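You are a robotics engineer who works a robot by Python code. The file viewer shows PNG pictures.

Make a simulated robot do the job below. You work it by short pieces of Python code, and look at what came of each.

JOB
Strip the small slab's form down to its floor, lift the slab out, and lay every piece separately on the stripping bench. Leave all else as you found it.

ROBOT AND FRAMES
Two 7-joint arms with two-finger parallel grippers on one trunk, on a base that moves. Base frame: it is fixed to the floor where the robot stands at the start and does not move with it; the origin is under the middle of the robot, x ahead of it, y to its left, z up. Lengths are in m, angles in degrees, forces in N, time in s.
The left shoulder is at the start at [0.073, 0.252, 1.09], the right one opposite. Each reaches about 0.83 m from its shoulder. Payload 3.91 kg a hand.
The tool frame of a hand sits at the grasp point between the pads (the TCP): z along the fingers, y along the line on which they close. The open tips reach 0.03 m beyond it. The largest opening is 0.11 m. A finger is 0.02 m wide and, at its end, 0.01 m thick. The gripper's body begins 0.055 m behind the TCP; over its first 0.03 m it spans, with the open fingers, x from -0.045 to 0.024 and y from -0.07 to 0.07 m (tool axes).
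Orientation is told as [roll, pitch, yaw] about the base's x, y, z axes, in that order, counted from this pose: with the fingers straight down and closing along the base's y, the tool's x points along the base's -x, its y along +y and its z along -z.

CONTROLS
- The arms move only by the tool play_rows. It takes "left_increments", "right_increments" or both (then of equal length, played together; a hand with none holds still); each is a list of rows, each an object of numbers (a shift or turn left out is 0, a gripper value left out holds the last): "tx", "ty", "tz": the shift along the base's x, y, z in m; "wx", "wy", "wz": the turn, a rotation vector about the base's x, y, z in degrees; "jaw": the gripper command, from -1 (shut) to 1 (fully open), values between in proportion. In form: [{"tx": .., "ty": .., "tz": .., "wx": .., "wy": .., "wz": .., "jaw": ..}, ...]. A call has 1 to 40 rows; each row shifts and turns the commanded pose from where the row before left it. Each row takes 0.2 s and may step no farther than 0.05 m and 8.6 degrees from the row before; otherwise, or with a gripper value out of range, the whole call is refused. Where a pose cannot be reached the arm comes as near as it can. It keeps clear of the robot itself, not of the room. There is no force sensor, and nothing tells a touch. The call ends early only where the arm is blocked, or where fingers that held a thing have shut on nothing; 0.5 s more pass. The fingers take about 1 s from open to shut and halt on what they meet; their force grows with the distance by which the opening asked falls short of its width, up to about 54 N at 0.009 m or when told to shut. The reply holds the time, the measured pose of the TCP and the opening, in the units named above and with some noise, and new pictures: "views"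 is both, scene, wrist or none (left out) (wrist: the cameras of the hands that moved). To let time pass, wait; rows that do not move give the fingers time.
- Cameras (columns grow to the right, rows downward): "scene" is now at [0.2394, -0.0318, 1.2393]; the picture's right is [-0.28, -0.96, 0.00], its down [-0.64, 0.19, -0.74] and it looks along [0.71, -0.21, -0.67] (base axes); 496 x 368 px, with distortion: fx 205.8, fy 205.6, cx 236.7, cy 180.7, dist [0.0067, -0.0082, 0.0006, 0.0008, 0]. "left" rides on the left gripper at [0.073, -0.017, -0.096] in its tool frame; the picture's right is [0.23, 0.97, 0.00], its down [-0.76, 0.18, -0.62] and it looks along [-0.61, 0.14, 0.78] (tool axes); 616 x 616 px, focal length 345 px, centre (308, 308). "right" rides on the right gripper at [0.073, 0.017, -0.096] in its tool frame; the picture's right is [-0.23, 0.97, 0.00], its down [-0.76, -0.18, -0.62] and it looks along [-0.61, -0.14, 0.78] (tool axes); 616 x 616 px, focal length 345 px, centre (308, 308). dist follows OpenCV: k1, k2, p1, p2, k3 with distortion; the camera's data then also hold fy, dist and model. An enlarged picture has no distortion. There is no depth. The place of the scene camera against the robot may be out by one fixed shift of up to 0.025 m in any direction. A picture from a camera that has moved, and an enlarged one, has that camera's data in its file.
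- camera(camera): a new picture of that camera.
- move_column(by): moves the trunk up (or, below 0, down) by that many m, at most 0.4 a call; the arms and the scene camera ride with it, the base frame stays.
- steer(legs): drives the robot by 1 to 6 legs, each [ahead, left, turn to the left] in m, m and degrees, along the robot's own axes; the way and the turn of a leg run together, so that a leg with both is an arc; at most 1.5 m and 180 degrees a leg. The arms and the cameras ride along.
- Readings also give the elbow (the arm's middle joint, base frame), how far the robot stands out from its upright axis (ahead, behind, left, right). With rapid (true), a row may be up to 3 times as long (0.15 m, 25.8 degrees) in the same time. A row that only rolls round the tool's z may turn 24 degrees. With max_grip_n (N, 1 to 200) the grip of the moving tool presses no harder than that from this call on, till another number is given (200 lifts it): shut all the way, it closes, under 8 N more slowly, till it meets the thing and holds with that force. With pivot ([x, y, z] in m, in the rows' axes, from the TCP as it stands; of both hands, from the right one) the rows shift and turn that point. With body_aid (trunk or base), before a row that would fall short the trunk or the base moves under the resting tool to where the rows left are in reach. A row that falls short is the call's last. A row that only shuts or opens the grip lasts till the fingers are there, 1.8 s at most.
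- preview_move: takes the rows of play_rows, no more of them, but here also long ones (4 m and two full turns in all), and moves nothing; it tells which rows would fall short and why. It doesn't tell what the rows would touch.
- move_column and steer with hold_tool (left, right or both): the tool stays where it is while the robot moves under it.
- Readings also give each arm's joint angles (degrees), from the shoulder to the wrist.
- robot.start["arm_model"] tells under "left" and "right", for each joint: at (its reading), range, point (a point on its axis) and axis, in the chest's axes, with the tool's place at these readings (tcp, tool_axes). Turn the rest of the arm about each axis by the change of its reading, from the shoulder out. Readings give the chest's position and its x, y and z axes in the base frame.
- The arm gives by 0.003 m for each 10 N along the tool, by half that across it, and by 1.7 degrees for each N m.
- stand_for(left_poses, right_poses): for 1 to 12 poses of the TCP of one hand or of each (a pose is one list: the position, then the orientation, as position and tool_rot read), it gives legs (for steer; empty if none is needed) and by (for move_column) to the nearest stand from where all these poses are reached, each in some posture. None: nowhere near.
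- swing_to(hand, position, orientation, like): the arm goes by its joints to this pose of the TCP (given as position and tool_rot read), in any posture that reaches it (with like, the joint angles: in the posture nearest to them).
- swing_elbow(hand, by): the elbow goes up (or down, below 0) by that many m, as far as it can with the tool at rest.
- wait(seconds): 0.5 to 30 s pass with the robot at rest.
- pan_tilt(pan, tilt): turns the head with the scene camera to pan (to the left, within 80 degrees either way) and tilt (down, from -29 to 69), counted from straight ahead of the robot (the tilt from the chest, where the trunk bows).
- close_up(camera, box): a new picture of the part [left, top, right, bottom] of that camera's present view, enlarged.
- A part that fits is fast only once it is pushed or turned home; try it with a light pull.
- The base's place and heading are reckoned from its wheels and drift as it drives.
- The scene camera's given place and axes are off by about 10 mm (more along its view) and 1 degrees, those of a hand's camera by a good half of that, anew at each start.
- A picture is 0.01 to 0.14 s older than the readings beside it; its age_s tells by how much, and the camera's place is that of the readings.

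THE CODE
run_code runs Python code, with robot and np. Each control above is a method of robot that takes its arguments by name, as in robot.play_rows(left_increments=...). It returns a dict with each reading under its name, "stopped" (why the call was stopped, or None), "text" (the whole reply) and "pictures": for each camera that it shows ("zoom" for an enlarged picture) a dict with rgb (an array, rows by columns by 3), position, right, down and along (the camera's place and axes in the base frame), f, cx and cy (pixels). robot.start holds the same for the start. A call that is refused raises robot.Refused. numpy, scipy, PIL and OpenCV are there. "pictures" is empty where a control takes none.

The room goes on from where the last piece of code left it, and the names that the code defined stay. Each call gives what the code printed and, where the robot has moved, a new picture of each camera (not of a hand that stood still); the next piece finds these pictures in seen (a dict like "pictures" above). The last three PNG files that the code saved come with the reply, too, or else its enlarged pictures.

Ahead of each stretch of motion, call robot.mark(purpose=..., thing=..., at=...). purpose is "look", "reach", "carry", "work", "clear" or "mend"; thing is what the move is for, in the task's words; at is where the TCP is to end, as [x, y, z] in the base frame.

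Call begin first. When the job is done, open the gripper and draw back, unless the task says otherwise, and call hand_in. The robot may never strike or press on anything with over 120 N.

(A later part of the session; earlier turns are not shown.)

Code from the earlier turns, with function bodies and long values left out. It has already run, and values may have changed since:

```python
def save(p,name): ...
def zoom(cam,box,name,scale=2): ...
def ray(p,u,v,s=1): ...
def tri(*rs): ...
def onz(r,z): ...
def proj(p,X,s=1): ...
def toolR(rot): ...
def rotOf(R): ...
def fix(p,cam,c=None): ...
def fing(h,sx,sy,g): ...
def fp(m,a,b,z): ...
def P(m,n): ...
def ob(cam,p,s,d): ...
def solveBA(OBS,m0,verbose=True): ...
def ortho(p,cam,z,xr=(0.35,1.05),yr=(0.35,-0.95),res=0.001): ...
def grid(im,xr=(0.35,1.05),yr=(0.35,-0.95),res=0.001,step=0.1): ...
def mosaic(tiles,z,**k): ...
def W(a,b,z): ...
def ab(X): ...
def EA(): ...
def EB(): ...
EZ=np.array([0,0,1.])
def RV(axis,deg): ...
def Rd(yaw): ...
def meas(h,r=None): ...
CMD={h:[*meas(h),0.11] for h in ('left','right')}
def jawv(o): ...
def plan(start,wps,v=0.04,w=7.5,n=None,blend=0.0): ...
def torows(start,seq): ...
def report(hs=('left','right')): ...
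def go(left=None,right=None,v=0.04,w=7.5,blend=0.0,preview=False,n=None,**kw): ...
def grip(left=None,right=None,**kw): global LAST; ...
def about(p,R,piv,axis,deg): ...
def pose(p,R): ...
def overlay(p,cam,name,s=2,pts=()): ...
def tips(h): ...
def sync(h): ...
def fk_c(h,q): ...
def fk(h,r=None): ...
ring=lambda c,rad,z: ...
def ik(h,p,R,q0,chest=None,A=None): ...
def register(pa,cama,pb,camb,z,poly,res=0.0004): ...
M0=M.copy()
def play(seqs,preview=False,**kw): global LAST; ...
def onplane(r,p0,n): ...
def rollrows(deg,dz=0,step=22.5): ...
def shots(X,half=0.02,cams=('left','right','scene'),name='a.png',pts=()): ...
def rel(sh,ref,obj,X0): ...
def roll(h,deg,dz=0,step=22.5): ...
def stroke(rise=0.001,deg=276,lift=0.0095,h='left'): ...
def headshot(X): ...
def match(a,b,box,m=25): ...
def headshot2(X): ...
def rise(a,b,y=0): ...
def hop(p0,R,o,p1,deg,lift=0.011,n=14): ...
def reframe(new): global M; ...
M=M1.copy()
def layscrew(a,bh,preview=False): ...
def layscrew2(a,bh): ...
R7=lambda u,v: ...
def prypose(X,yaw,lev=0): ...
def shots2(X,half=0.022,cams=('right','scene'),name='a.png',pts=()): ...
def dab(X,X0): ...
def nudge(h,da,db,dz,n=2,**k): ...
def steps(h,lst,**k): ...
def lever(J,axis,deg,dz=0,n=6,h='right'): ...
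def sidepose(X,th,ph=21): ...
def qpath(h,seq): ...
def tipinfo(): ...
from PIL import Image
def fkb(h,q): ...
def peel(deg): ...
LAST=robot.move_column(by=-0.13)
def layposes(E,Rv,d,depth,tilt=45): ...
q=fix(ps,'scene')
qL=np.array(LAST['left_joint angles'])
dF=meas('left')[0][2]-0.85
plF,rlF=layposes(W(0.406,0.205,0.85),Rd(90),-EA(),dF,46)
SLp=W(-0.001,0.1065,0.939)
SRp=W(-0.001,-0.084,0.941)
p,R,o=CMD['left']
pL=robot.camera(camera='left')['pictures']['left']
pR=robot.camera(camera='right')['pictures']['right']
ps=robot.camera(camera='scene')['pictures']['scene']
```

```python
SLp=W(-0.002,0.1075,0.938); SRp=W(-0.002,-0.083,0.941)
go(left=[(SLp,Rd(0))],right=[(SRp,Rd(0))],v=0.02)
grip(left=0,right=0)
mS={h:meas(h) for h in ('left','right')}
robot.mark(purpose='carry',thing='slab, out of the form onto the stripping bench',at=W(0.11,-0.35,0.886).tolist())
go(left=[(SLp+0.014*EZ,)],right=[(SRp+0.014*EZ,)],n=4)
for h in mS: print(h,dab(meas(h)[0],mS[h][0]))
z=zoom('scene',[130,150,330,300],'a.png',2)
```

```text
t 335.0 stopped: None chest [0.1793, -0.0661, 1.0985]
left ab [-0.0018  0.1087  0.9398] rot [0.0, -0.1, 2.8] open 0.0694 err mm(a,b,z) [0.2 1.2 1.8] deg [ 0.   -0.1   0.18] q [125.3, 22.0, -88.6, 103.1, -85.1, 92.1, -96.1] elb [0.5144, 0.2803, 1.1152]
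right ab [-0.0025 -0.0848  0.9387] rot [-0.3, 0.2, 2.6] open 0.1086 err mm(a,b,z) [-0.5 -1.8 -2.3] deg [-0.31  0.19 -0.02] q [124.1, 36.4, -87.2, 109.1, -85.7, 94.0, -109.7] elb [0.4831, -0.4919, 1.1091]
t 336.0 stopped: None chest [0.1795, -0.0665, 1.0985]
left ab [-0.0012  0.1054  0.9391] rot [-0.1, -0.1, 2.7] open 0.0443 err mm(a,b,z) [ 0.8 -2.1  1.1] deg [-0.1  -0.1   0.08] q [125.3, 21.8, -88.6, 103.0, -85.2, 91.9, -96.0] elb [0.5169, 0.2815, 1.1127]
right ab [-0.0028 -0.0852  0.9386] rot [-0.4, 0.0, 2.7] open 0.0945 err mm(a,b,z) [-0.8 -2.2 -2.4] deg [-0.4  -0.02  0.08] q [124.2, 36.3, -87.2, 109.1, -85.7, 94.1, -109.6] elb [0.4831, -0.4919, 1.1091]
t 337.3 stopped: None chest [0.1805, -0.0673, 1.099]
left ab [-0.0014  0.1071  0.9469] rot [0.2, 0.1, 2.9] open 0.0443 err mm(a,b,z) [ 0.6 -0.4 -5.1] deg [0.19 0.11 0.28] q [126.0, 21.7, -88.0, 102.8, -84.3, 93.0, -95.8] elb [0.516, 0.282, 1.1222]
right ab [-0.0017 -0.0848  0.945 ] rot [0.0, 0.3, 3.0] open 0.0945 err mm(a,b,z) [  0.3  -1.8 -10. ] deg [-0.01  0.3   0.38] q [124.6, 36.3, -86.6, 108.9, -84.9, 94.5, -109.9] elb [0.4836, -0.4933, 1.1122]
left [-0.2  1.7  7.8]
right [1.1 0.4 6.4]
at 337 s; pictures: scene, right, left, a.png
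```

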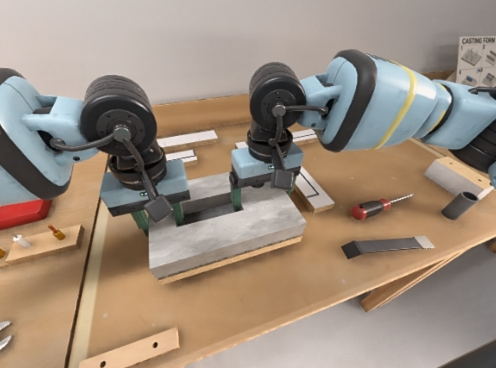

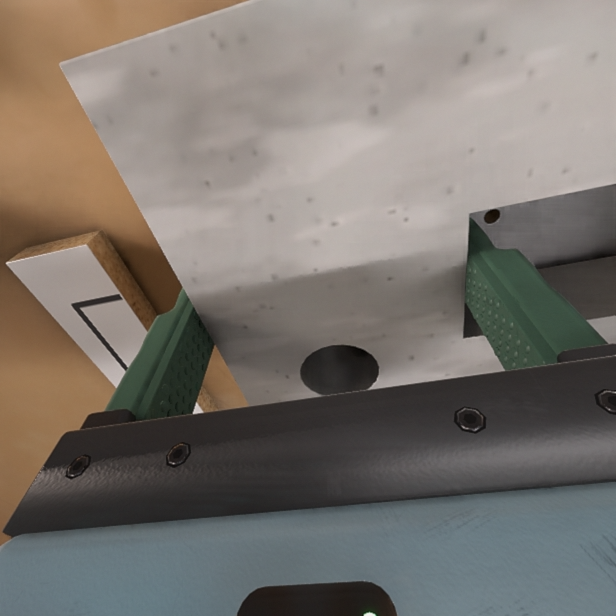

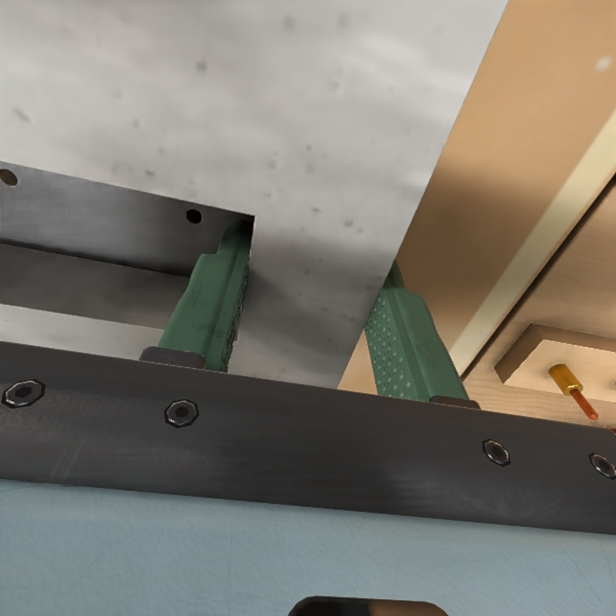

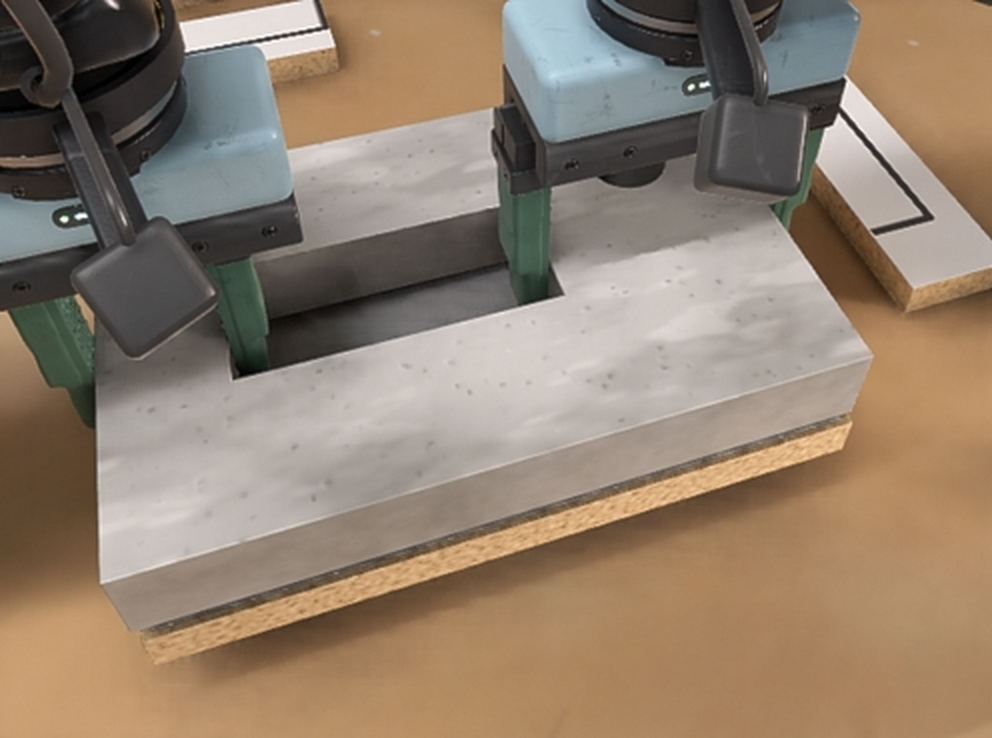

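```python
go(left=[(SLp+0.05*EZ,)],right=[(SRp+0.051*EZ,)],n=6)
T=W(0.115,-0.452,0)-W(-0.002,0,0); print(T)
D=T+np.array([0,0.45,0])
go(left=[(SLp+D+0.05*EZ,),(SLp+D-0.05*EZ,)],right=[(SRp+D+0.05*EZ,),(SRp+D-0.05*EZ,)],preview=True)
print(ik('left',SLp+D-0.05*EZ,Rd(0),np.array(LAST['left_joint angles'])))
PS_before=robot.camera(camera='scene')['pictures']['scene']
robot.mark(purpose='look',thing='floor to the right, before stepping sideways with the slab',at=(SRp+0.051*EZ).tolist())
r=robot.pan_tilt(pan=-75,tilt=55)
Image.fromarray(r['pictures']['scene']['rgb']).resize((1488,1104),Image.BICUBIC).save('a.png')
```

```text
t 338.9 stopped: None chest [0.1801, -0.0678, 1.0994]
left ab [-6.000e-04  1.070e-01  9.858e-01] rot [0.1, 0.1, 2.8] open 0.0443 err mm(a,b,z) [ 1.4 -0.5 -2.2] deg [0.1  0.1  0.18] q [129.7, 21.5, -86.0, 101.3, -80.1, 95.5, -96.7] elb [0.5092, 0.2792, 1.1463]
right ab [-7.00e-04 -8.34e-02  9.86e-01] rot [-0.3, 0.3, 2.8] open 0.0945 err mm(a,b,z) [ 1.3 -0.4 -6. ] deg [-0.31  0.29  0.18] q [127.9, 35.5, -83.9, 107.2, -81.0, 98.4, -110.0] elb [0.4841, -0.4864, 1.1292]
[ 0.13752935 -0.44618234  0.        ]
every row is in reach
(array([ 121.,   11.,  -93.,   67.,  -89.,   88., -122.]), np.float64(0.0), array([0.529, 0.222, 1.09 ]))
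at 341 s; pictures: scene, right, left, a.png
```

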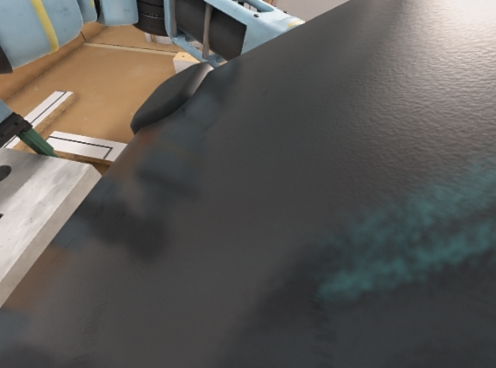

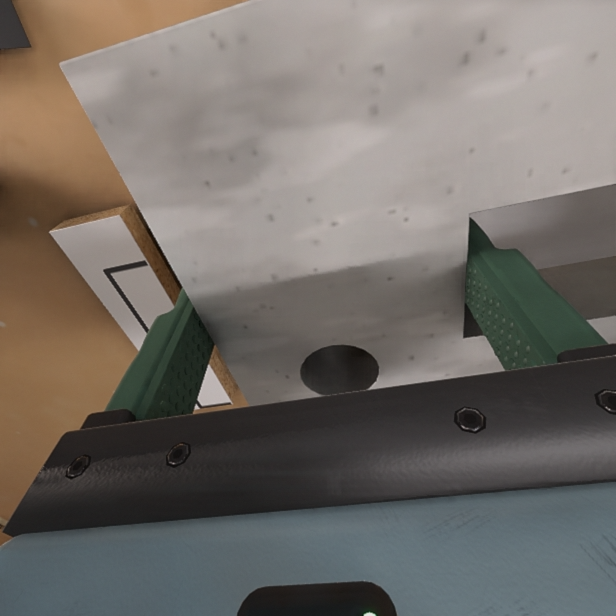

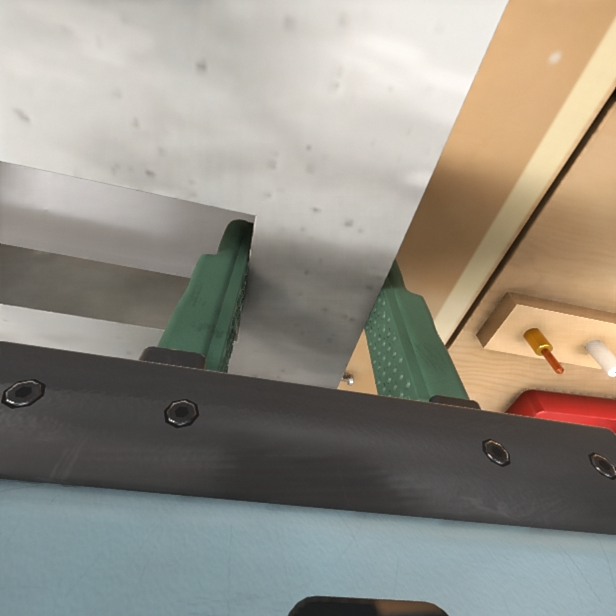

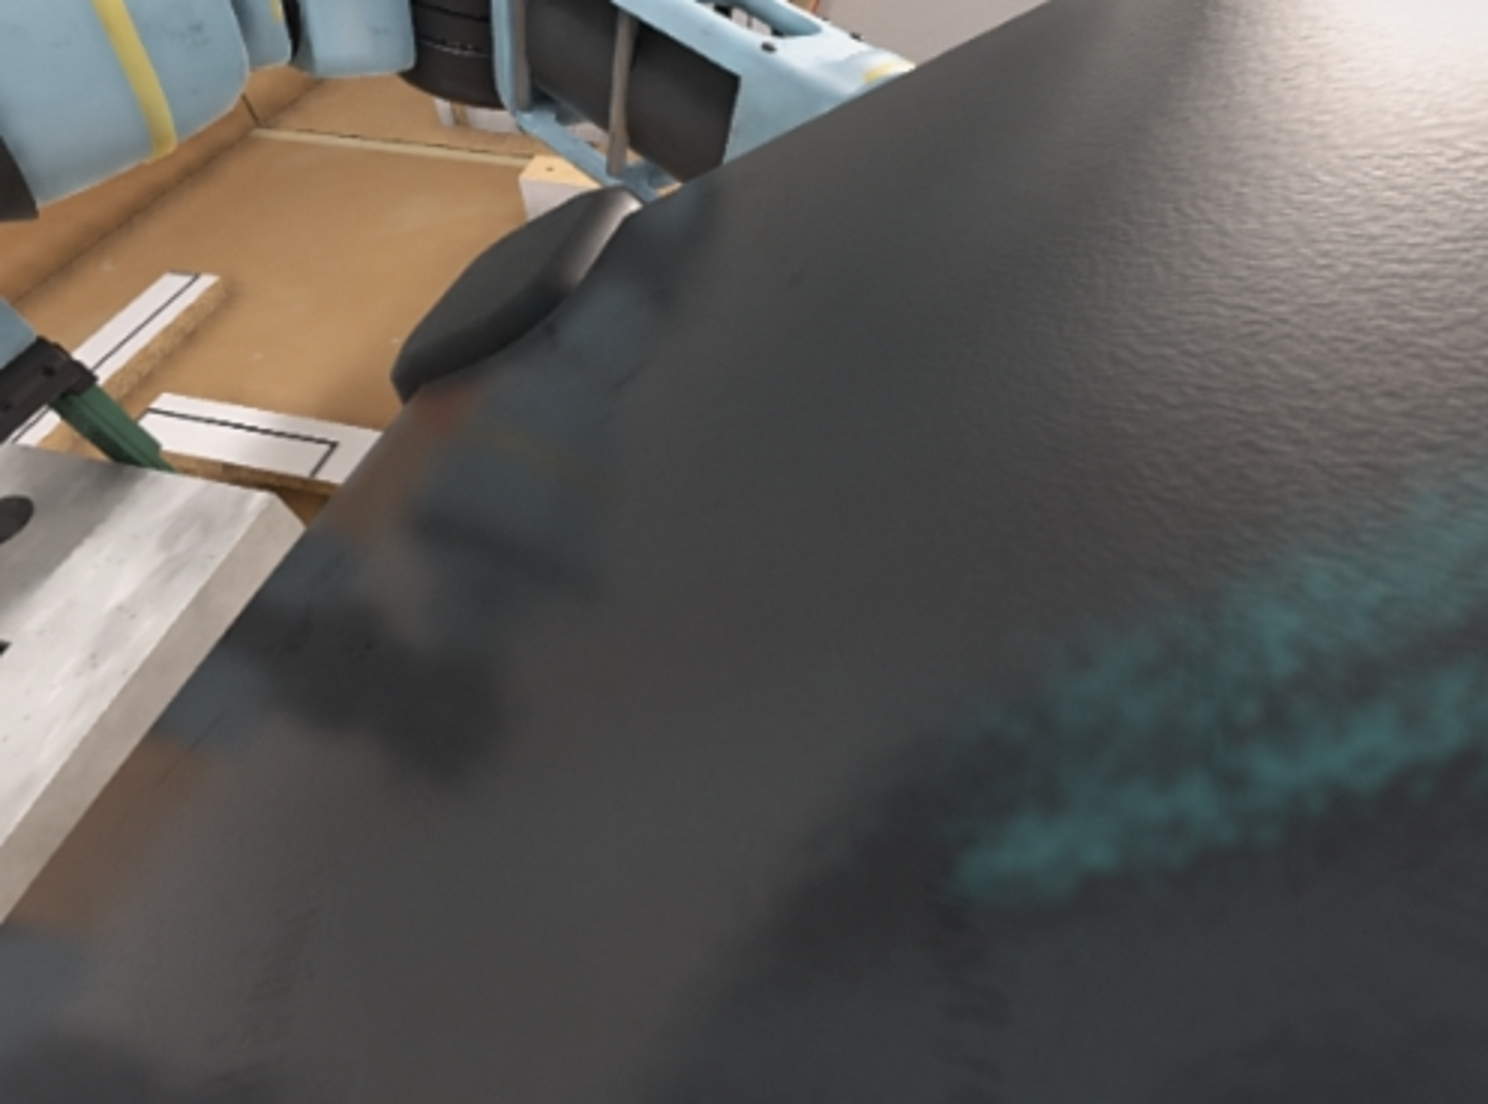

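```python
robot.mark(purpose='carry',thing='slab, onto the stripping bench',at=W(0.115,-0.535,0.886).tolist())
robot.pan_tilt(pan=0,tilt=42)
b0=np.array(LAST['robot x, y, heading']); e0={h:CMD[h][0]-meas(h)[0] for h in CMD}; C0={h:[np.copy(x) for x in CMD[h]] for h in CMD}
LAST=robot.steer(legs=[[0,-0.40,0]]); print(LAST['text'][:600])
b1=np.array(LAST['robot x, y, heading']); print(b0,b1)
for h in CMD: sync(h)
report()
ps=robot.camera(camera='scene')['pictures']['scene']
cs=[W(0.115+sa*0.085,-0.452+sb*0.13,0.85) for sa in(1,-1) for sb in(1,-1)]
ref=[W(-0.0124,-0.2697,0.868),W(-0.0141,-0.2154,0.868),W(0.0113,-0.6042,0.85)]
overlay(ps,'scene','a.png',s=3,pts=cs+ref)
```

```text
clock: 346.5
left_position: [0.5959, -0.4127, 0.9861]
left_tool_rot: [0.0, 0.0, 3.5]
left_opening: 0.0443
left_joint angles: [129.7, 21.4, -86.0, 101.3, -80.2, 95.5, -96.7]
left_elbow: [0.5108, -0.1151, 1.1432]
right_position: [0.6056, -0.6027, 0.9869]
right_tool_rot: [-0.2, 0.4, 3.5]
right_opening: 0.0945
right_joint angles: [127.9, 35.5, -83.9, 107.2, -81.0, 98.4, -110.0]
right_elbow: [0.4923, -0.8846, 1.1298]
trunk travel left (down, up): [-0.353, 0.161]
robot x, y, heading: [0.1256, -0.4707, 0.7]
stands out: [0.525, 0.304, 0.403, 0.487]
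chest position: [0.1833, -0.4674, 1.0994]
chest axes:
[ 0.1241 -0.0647  0.1   ] [ 0.1256 -0.4707  0.7   ]
t 346.5 stopped: None chest [0.1833, -0.4674, 1.0994]
left ab [-0.0157 -0.288   0.9861] rot [0.0, 0.0, 3.5] open 0.0443 err mm(a,b,z) [0. 0. 0.] deg [0. 0. 0.] q [129.7, 21.4, -86.0, 101.3, -80.2, 95.5, -96.7] elb [0.5108, -0.1151, 1.1432]
right ab [-0.0147 -0.4783  0.9869] rot [-0.2, 0.4, 3.5] open 0.0945 err mm(a,b,z) [0. 0. 0.] deg [0. 0. 0.] q [127.9, 35.5, -83.9, 107.2, -81.0, 98.4, -110.0] elb [0.4923, -0.8846, 1.1298]
at 346 s; pictures: scene, right, left, a.png
```

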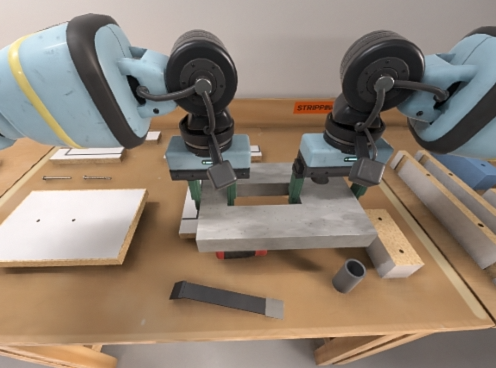

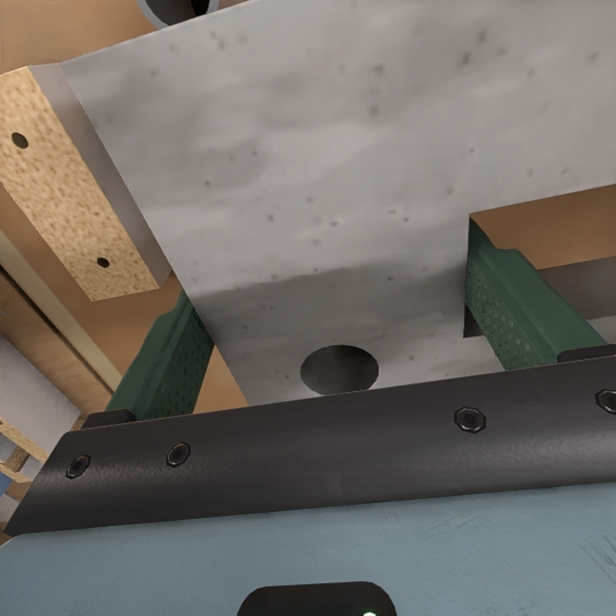

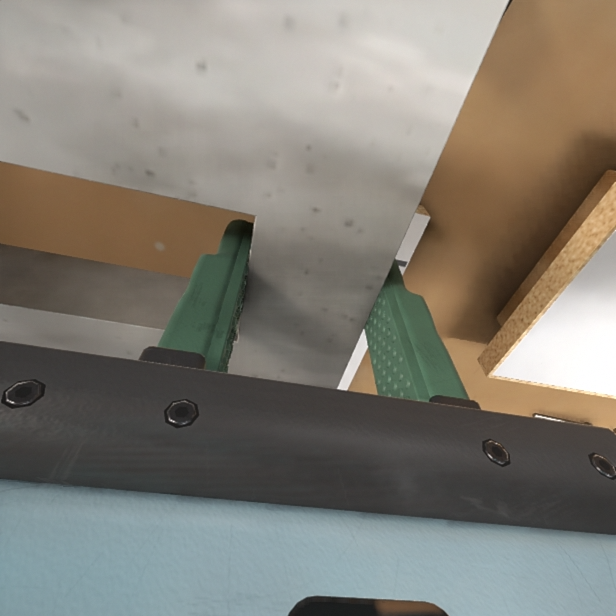

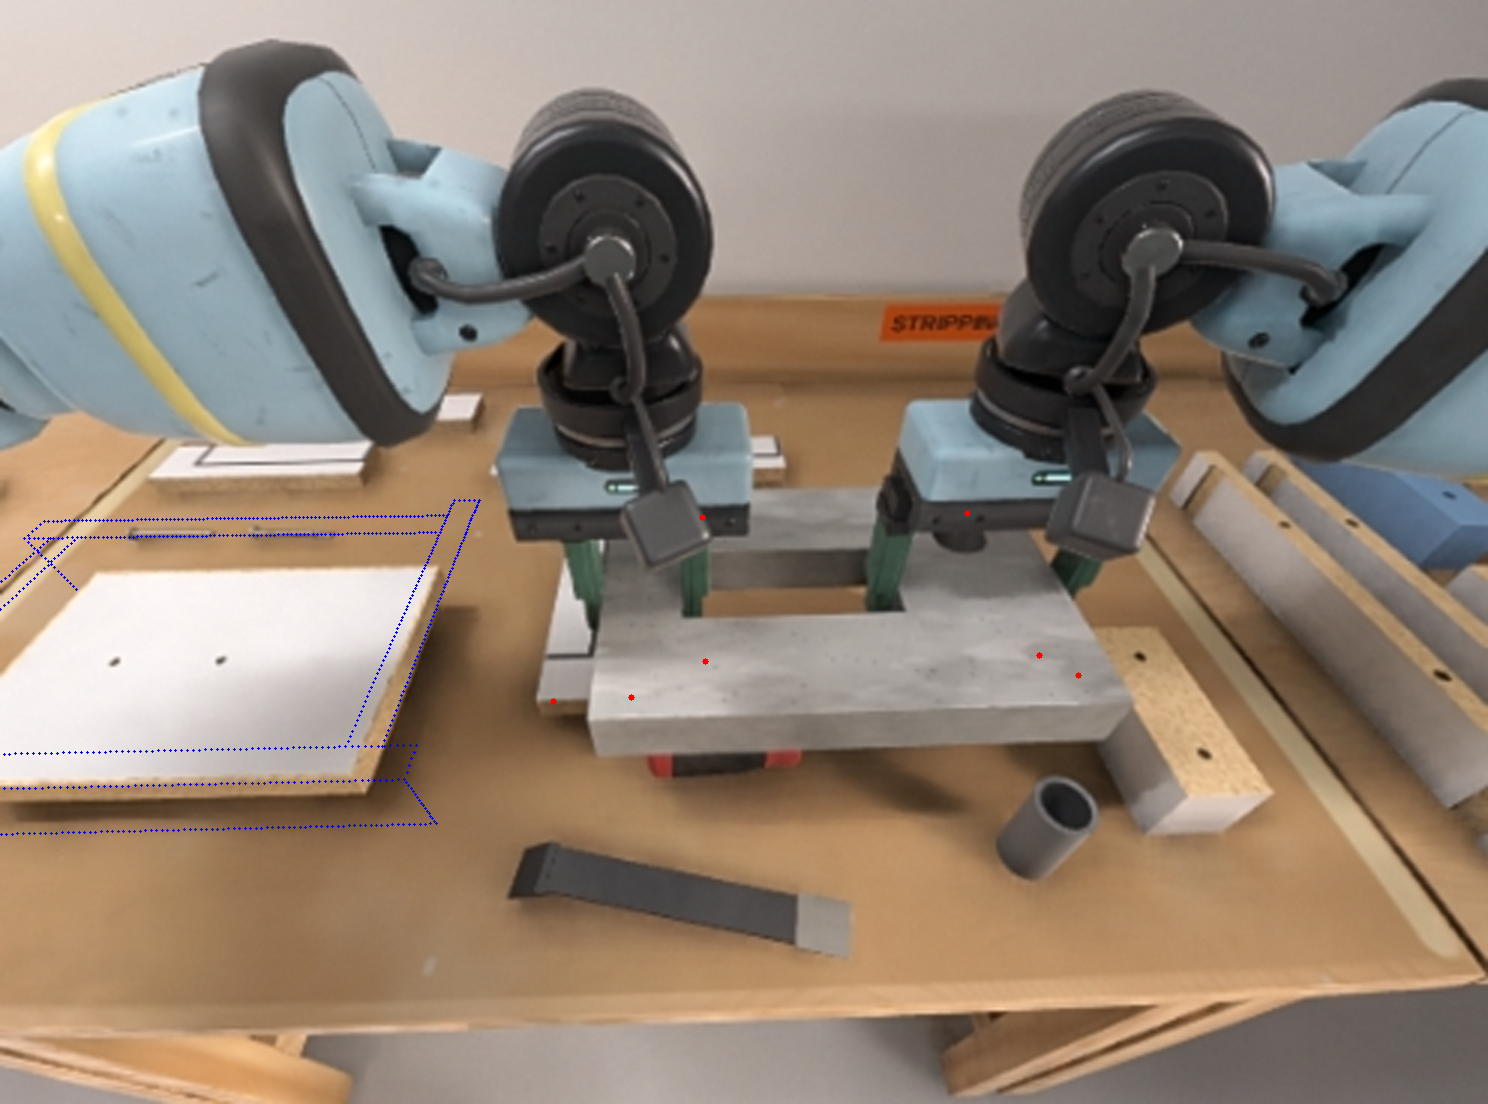

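```python
q=fix(ps,'scene')
for nm,uv,z in [('floor near right',(353,777),0.903),('floor far right',(437,565),0.903),('floor far left',(95,572),0.903),('R near left',(537,701),0.868),('N near right',(785,457),0.868),('bar tip',(851,930),0.85)]:
    print(nm,ab(onz(ray(q,*uv,3),z)))
qr=fix(seen['right'],'right'); ql=fix(seen['left'],'left')
X,e=tri(ray(q,1156,627,3),ray(qr,91,301)); print('block far right top',ab(X),e)
X2,e=tri(ray(q,1140,656,3),ray(qr,103,262)); print('hole',ab(X2),e)
print('block far left top',ab(onz(ray(qr,160,288),X[2])),'bottom',ab(onz(ray(qr,174,272),0.85)))
print('floor far right (left cam)',ab(onz(ray(ql,489,378),0.903)),'R near left',ab(onz(ray(ql,430,217),0.868)))
```

```text
floor near right [-0.0837 -0.1195  0.903 ]
floor far right [ 0.0865 -0.1166  0.903 ]
floor far left [0.0849 0.1424 0.903 ]
R near left [-0.0138 -0.2046  0.868 ]
N near right [ 0.273  -0.4096  0.868 ]
bar tip [-0.1528 -0.3997  0.85  ]
block far right top [ 0.0109 -0.6336  0.9061] [0.001, 0.001]
hole [-0.0147 -0.6073  0.9087] [0.0009, 0.0009]
block far left top [ 0.0104 -0.584   0.9061] bottom [ 0.0303 -0.6035  0.85  ]
floor far right (left cam) [ 0.0852 -0.116   0.903 ] R near left [-0.0129 -0.2038  0.868 ]
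at 346 s; pictures: none, as the robot has not moved
```

```python
D=0.142*EA()-0.047*EB()
reframe(np.r_[M[:2]+0.012*EB()[:2],M[2]])
pl_,pr_=CMD['left'][0].copy(),CMD['right'][0].copy()
robot.mark(purpose='carry',thing='slab, onto the stripping bench',at=(pr_+D-0.1*EZ).tolist())
go(left=[(pl_+D-0.02*EZ,),(pl_+D-0.08*EZ,)],right=[(pr_+D-0.02*EZ,),(pr_+D-0.08*EZ,)],v=0.02,blend=1.2)
ps=robot.camera(camera='scene')['pictures']['scene']; Image.fromarray(ps['rgb']).resize((1488,1104),Image.BICUBIC).save('a.png')
```

```text
t 349.4 stopped: None chest [0.1836, -0.4669, 1.0997]
left ab [ 0.1269 -0.3457  0.9056] rot [0.1, 0.2, 3.5] open 0.0443 err mm(a,b,z) [ 0.6  1.3 -0.5] deg [ 0.09  0.21 -0.  ] q [121.6, 2.7, -90.6, 56.7, -88.7, 90.2, -123.2] elb [0.5297, -0.2212, 1.0964]
right ab [ 0.1277 -0.5355  0.9053] rot [-0.1, 0.5, 3.6] open 0.0945 err mm(a,b,z) [ 0.4  1.7 -1.6] deg [0.09 0.11 0.1 ] q [119.7, 27.3, -87.2, 72.3, -91.3, 92.5, -137.8] elb [0.5145, -0.839, 1.0854]
at 349 s; pictures: scene, right, left, a.png
```

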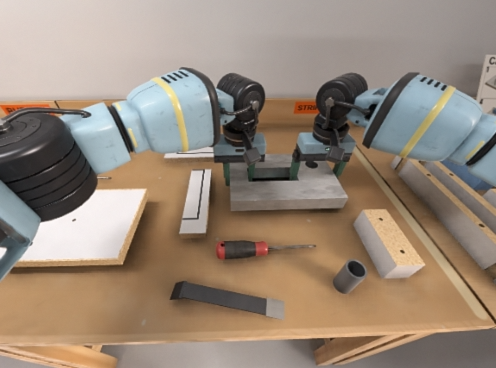

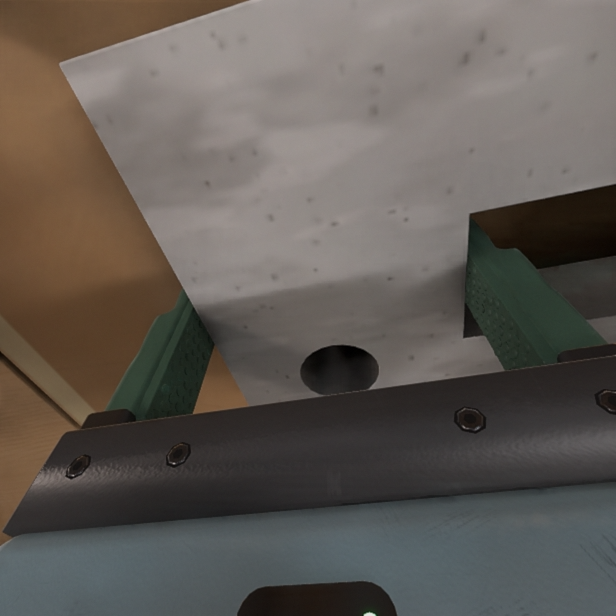

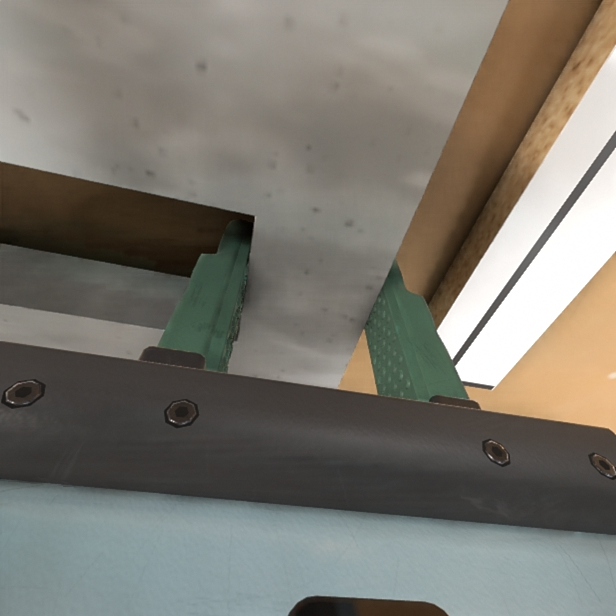

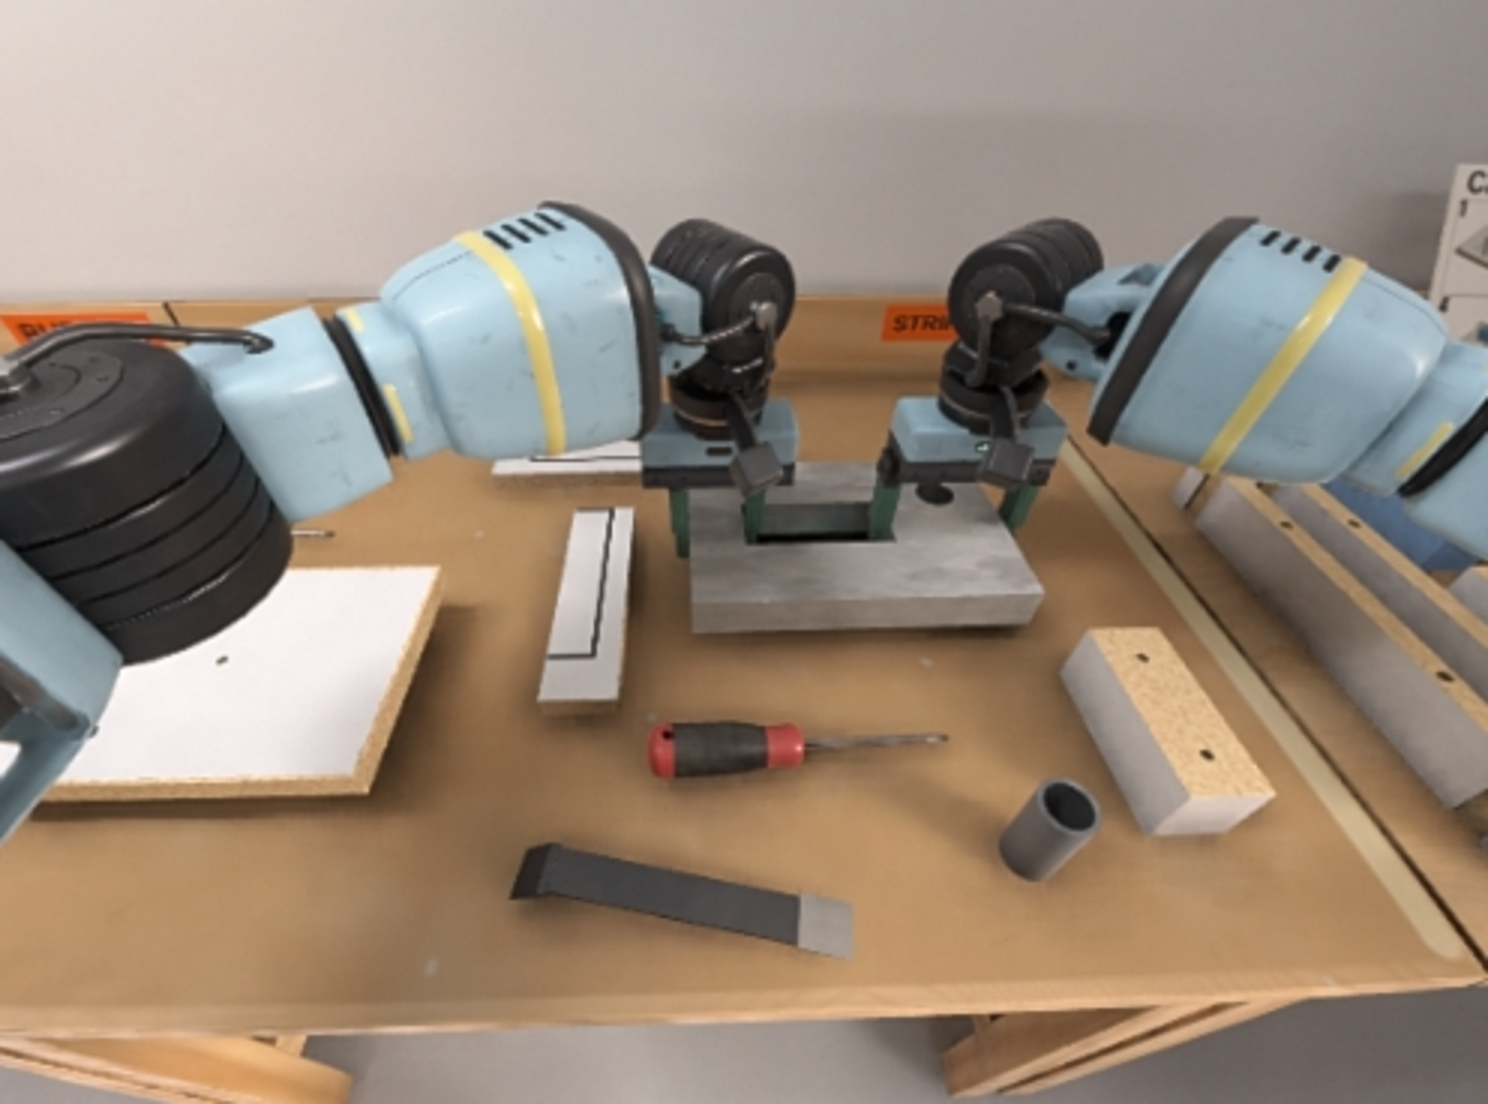

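```python
go(left=[(CMD['left'][0]-0.025*EZ,)],right=[(CMD['right'][0]-0.025*EZ,)],n=8)
z=zoom('scene',[210,140,370,240],'a.png',2)
```

```text
t 351.2 stopped: None chest [0.1824, -0.4665, 1.0984]
left ab [ 0.1256 -0.3462  0.8855] rot [-0.2, -0.1, 3.5] open 0.0443 err mm(a,b,z) [-0.8  0.8  4.4] deg [-0.19 -0.11 -0.  ] q [119.8, 2.7, -91.4, 56.7, -89.9, 88.2, -123.4] elb [0.5303, -0.2245, 1.0848]
right ab [ 0.1286 -0.5363  0.8845] rot [-0.4, 0.1, 3.3] open 0.0945 err mm(a,b,z) [1.2 1.  2.6] deg [-0.18 -0.31 -0.2 ] q [118.4, 27.4, -88.7, 72.4, -92.1, 90.1, -137.6] elb [0.5126, -0.8395, 1.0761]
at 351 s; pictures: scene, right, left, a.png
```

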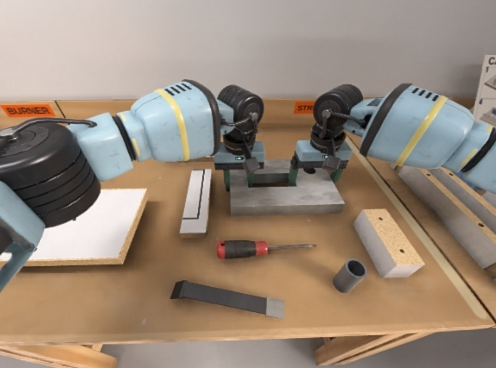

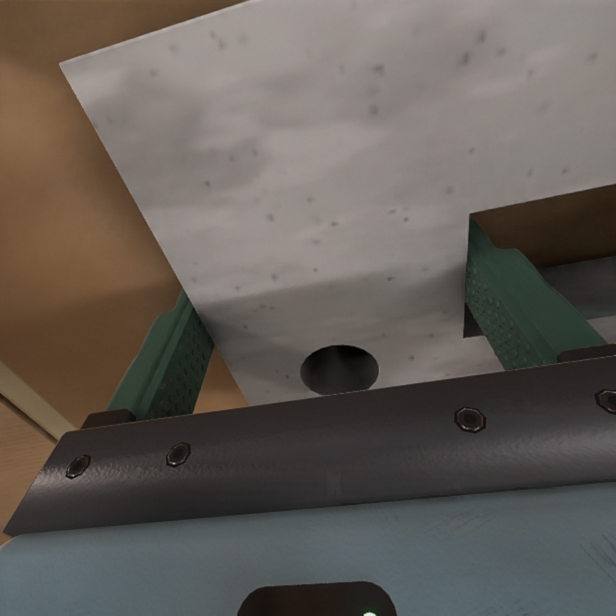

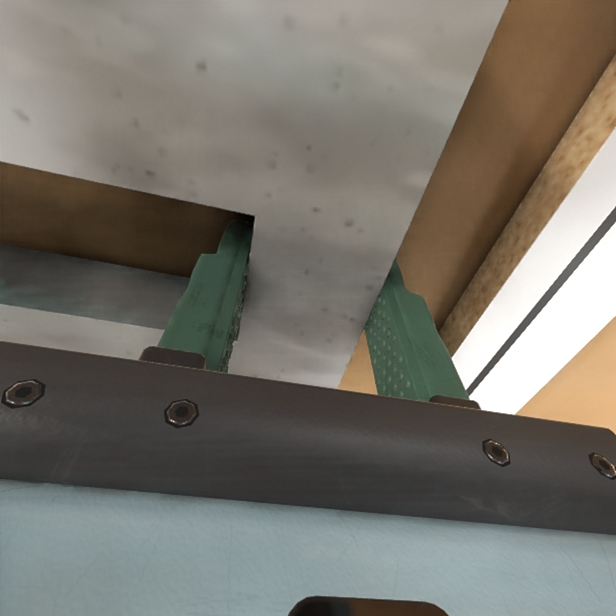

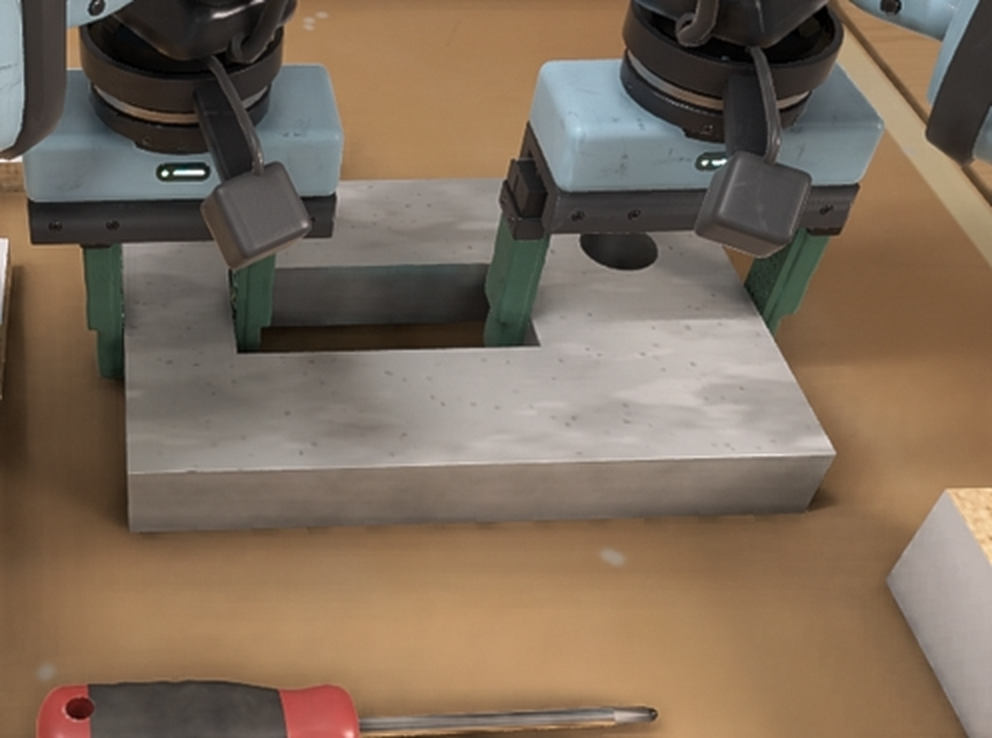

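```python
FL=W(0.05,-0.25,1.15); FR=W(0.05,-0.60,1.15); RF=RV(EB(),-25)@Rd(0)
robot.mark(purpose='clear',thing='slab',at=FR.tolist())
grip(left=0.068,right=0.11)
go(left=[(CMD['left'][0]+0.08*EZ,),(FL,RF)],right=[(CMD['right'][0]+0.08*EZ,),(FR,RF)],blend=0.7,v=0.035)
ps=robot.camera(camera='scene')['pictures']['scene']; Image.fromarray(ps['rgb']).resize((1488,1104),Image.BICUBIC).save('a.png')
Image.fromarray(robot.start['pictures']['scene']['rgb']).resize((1488,1104),Image.BICUBIC).save('b.png')
```

```text
t 351.9 stopped: None chest [0.1829, -0.4653, 1.0982]
left ab [ 0.1251 -0.3461  0.8826] rot [0.0, -0.1, 3.4] open 0.0687 err mm(a,b,z) [-1.3  0.9  1.5] deg [ 0.01 -0.1  -0.1 ] q [119.6, 2.8, -91.5, 56.8, -90.0, 88.0, -123.3] elb [0.5312, -0.2245, 1.0832]
right ab [ 0.1267 -0.535   0.8824] rot [-0.4, 0.1, 3.3] open 0.1101 err mm(a,b,z) [-0.7  2.3  0.5] deg [-0.18 -0.31 -0.2 ] q [118.1, 27.4, -88.8, 72.5, -92.2, 89.8, -137.5] elb [0.5146, -0.84, 1.0762]
t 354.5 stopped: None chest [0.1826, -0.465, 1.0992]
left ab [ 0.0488 -0.2494  1.1514] rot [-0.2, -24.9, 3.0] open 0.0687 err mm(a,b,z) [-1.2  0.6  1.4] deg [-0.19  0.09  0.3 ] q [145.8, 26.4, -81.5, 96.2, -88.9, 99.1, -108.2] elb [0.4757, -0.0883, 1.228]
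right ab [ 0.0491 -0.5994  1.1513] rot [-0.3, -24.8, 2.9] open 0.1101 err mm(a,b,z) [-0.9  0.6  1.3] deg [-0.28  0.19  0.15] q [141.3, 46.9, -76.3, 100.3, -90.5, 100.6, -128.7] elb [0.4374, -0.9355, 1.1857]
at 354 s; pictures: scene, right, left, a.png, b.png
```

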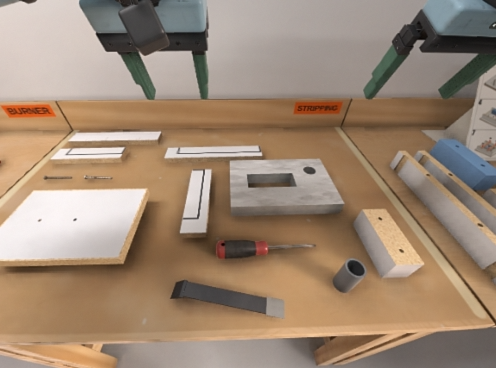

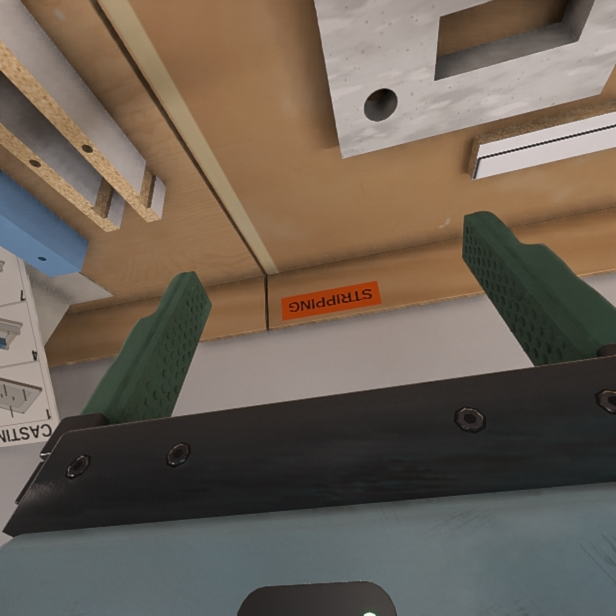

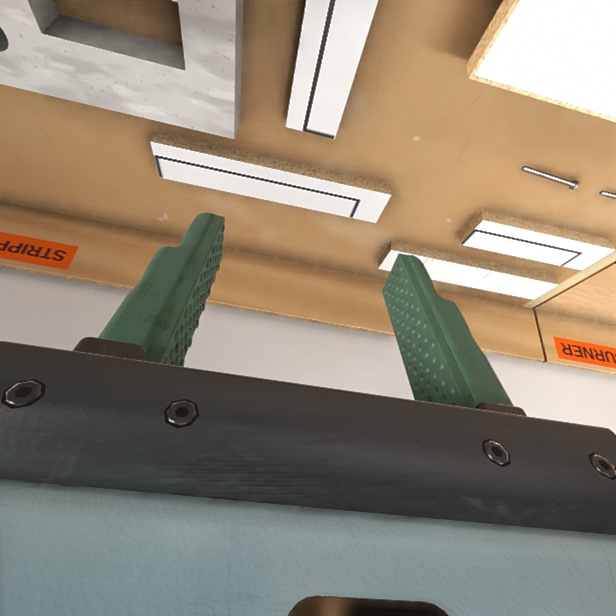

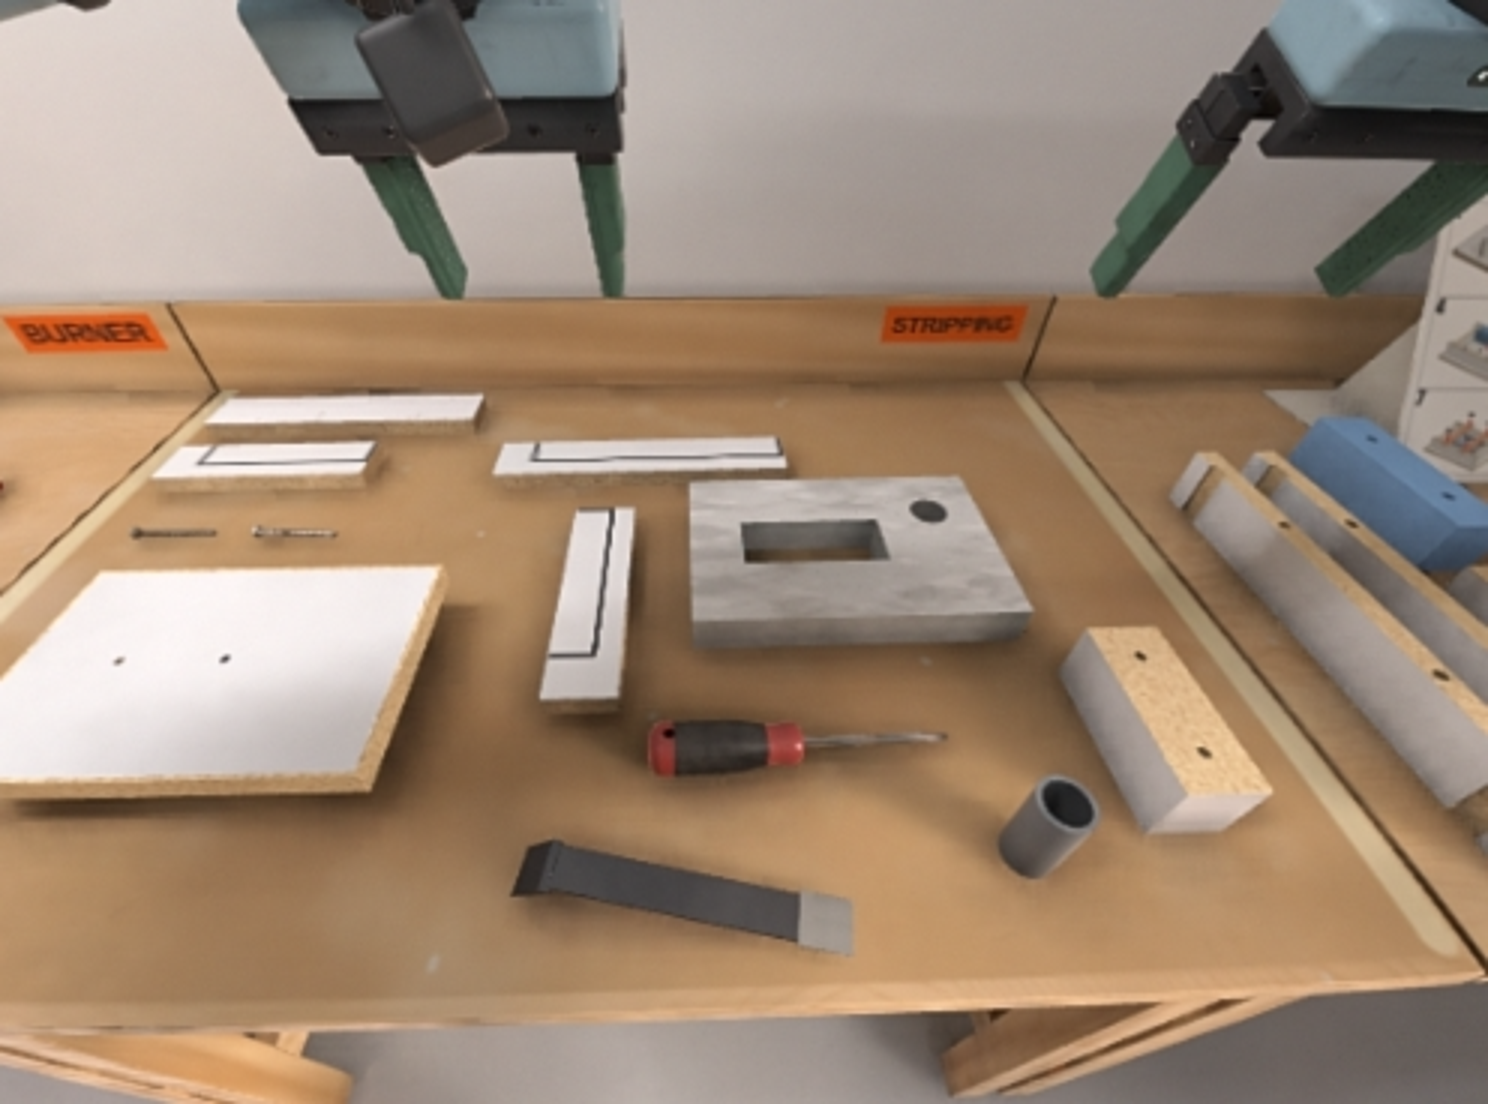

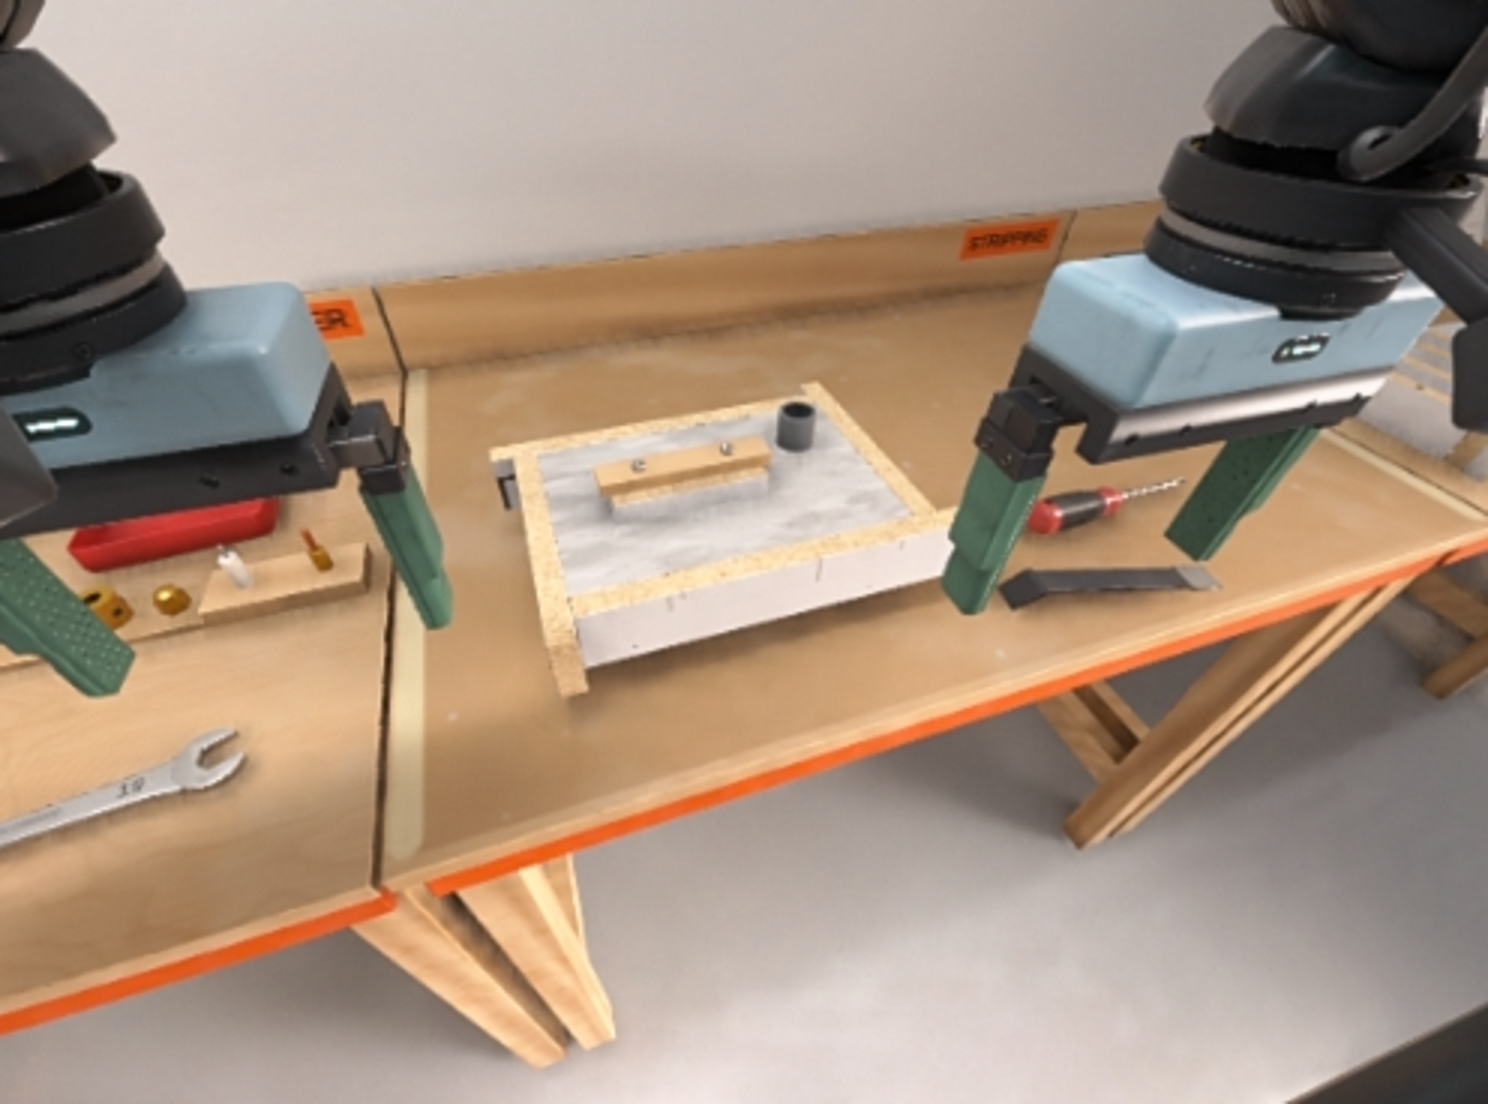

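```python
q0_=fix(robot.start['pictures']['scene'],'scene'); q=fix(ps,'scene')
Mnow=M.copy(); M=M0.copy()
st={n:ab(onz(ray(q0_,*uv,3),z)) for n,uv,z in [('sd butt',(1031,516),0.867),('sd tip',(1185,481),0.862),('bar tip',(1212,578),0.85),('bar hook',(1007,598),0.85),('slab corner',(571,597),0.9385)]}
M=Mnow
nw={n:ab(onz(ray(q,*uv,3),z)) for n,uv,z in [('sd butt',(649,748),0.867),('sd tip',(946,737),0.862),('bar tip',(853,928),0.85),('bar hook',(520,872),0.85)]}
for n in st: print(n,st[n],nw.get(n))
z=zoom('scene',[220,145,360,235],'a.png',2)
print(LAST['text'][-500:])
```

```text
sd butt [-0.0496 -0.2935  0.867 ] [-0.051  -0.2944  0.867 ]
sd tip [-0.0485 -0.4835  0.862 ] [-0.0445 -0.4938  0.862 ]
bar tip [-0.1534 -0.4077  0.85  ] [-0.1527 -0.4117  0.85  ]
bar hook [-0.1172 -0.2216  0.85  ] [-0.1192 -0.2205  0.85  ]
slab corner [-0.0844  0.1284  0.9385] None
.3, 46.9, -76.3, 100.3, -90.5, 100.6, -128.7]
right_elbow: [0.4374, -0.9355, 1.1857]
left joints allow a turn about the tool's z of: [60.0, -280.0]
right joints allow a turn about the tool's z of: [300.0, -40.0]
trunk travel left (down, up): [-0.353, 0.161]
robot x, y, heading: [0.1256, -0.4704, 0.7]
stands out: [0.568, 0.305, 0.441, 0.549]
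chest position: [0.1826, -0.465, 1.0992]
chest axes: [[0.8614, 0.012, -0.5078], [-0.014, 0.9999, 0.0], [0.5077, 0.0071, 0.8615]]
head pan, tilt: [-0.1, 42.0]
at 354 s; pictures: a.png
```

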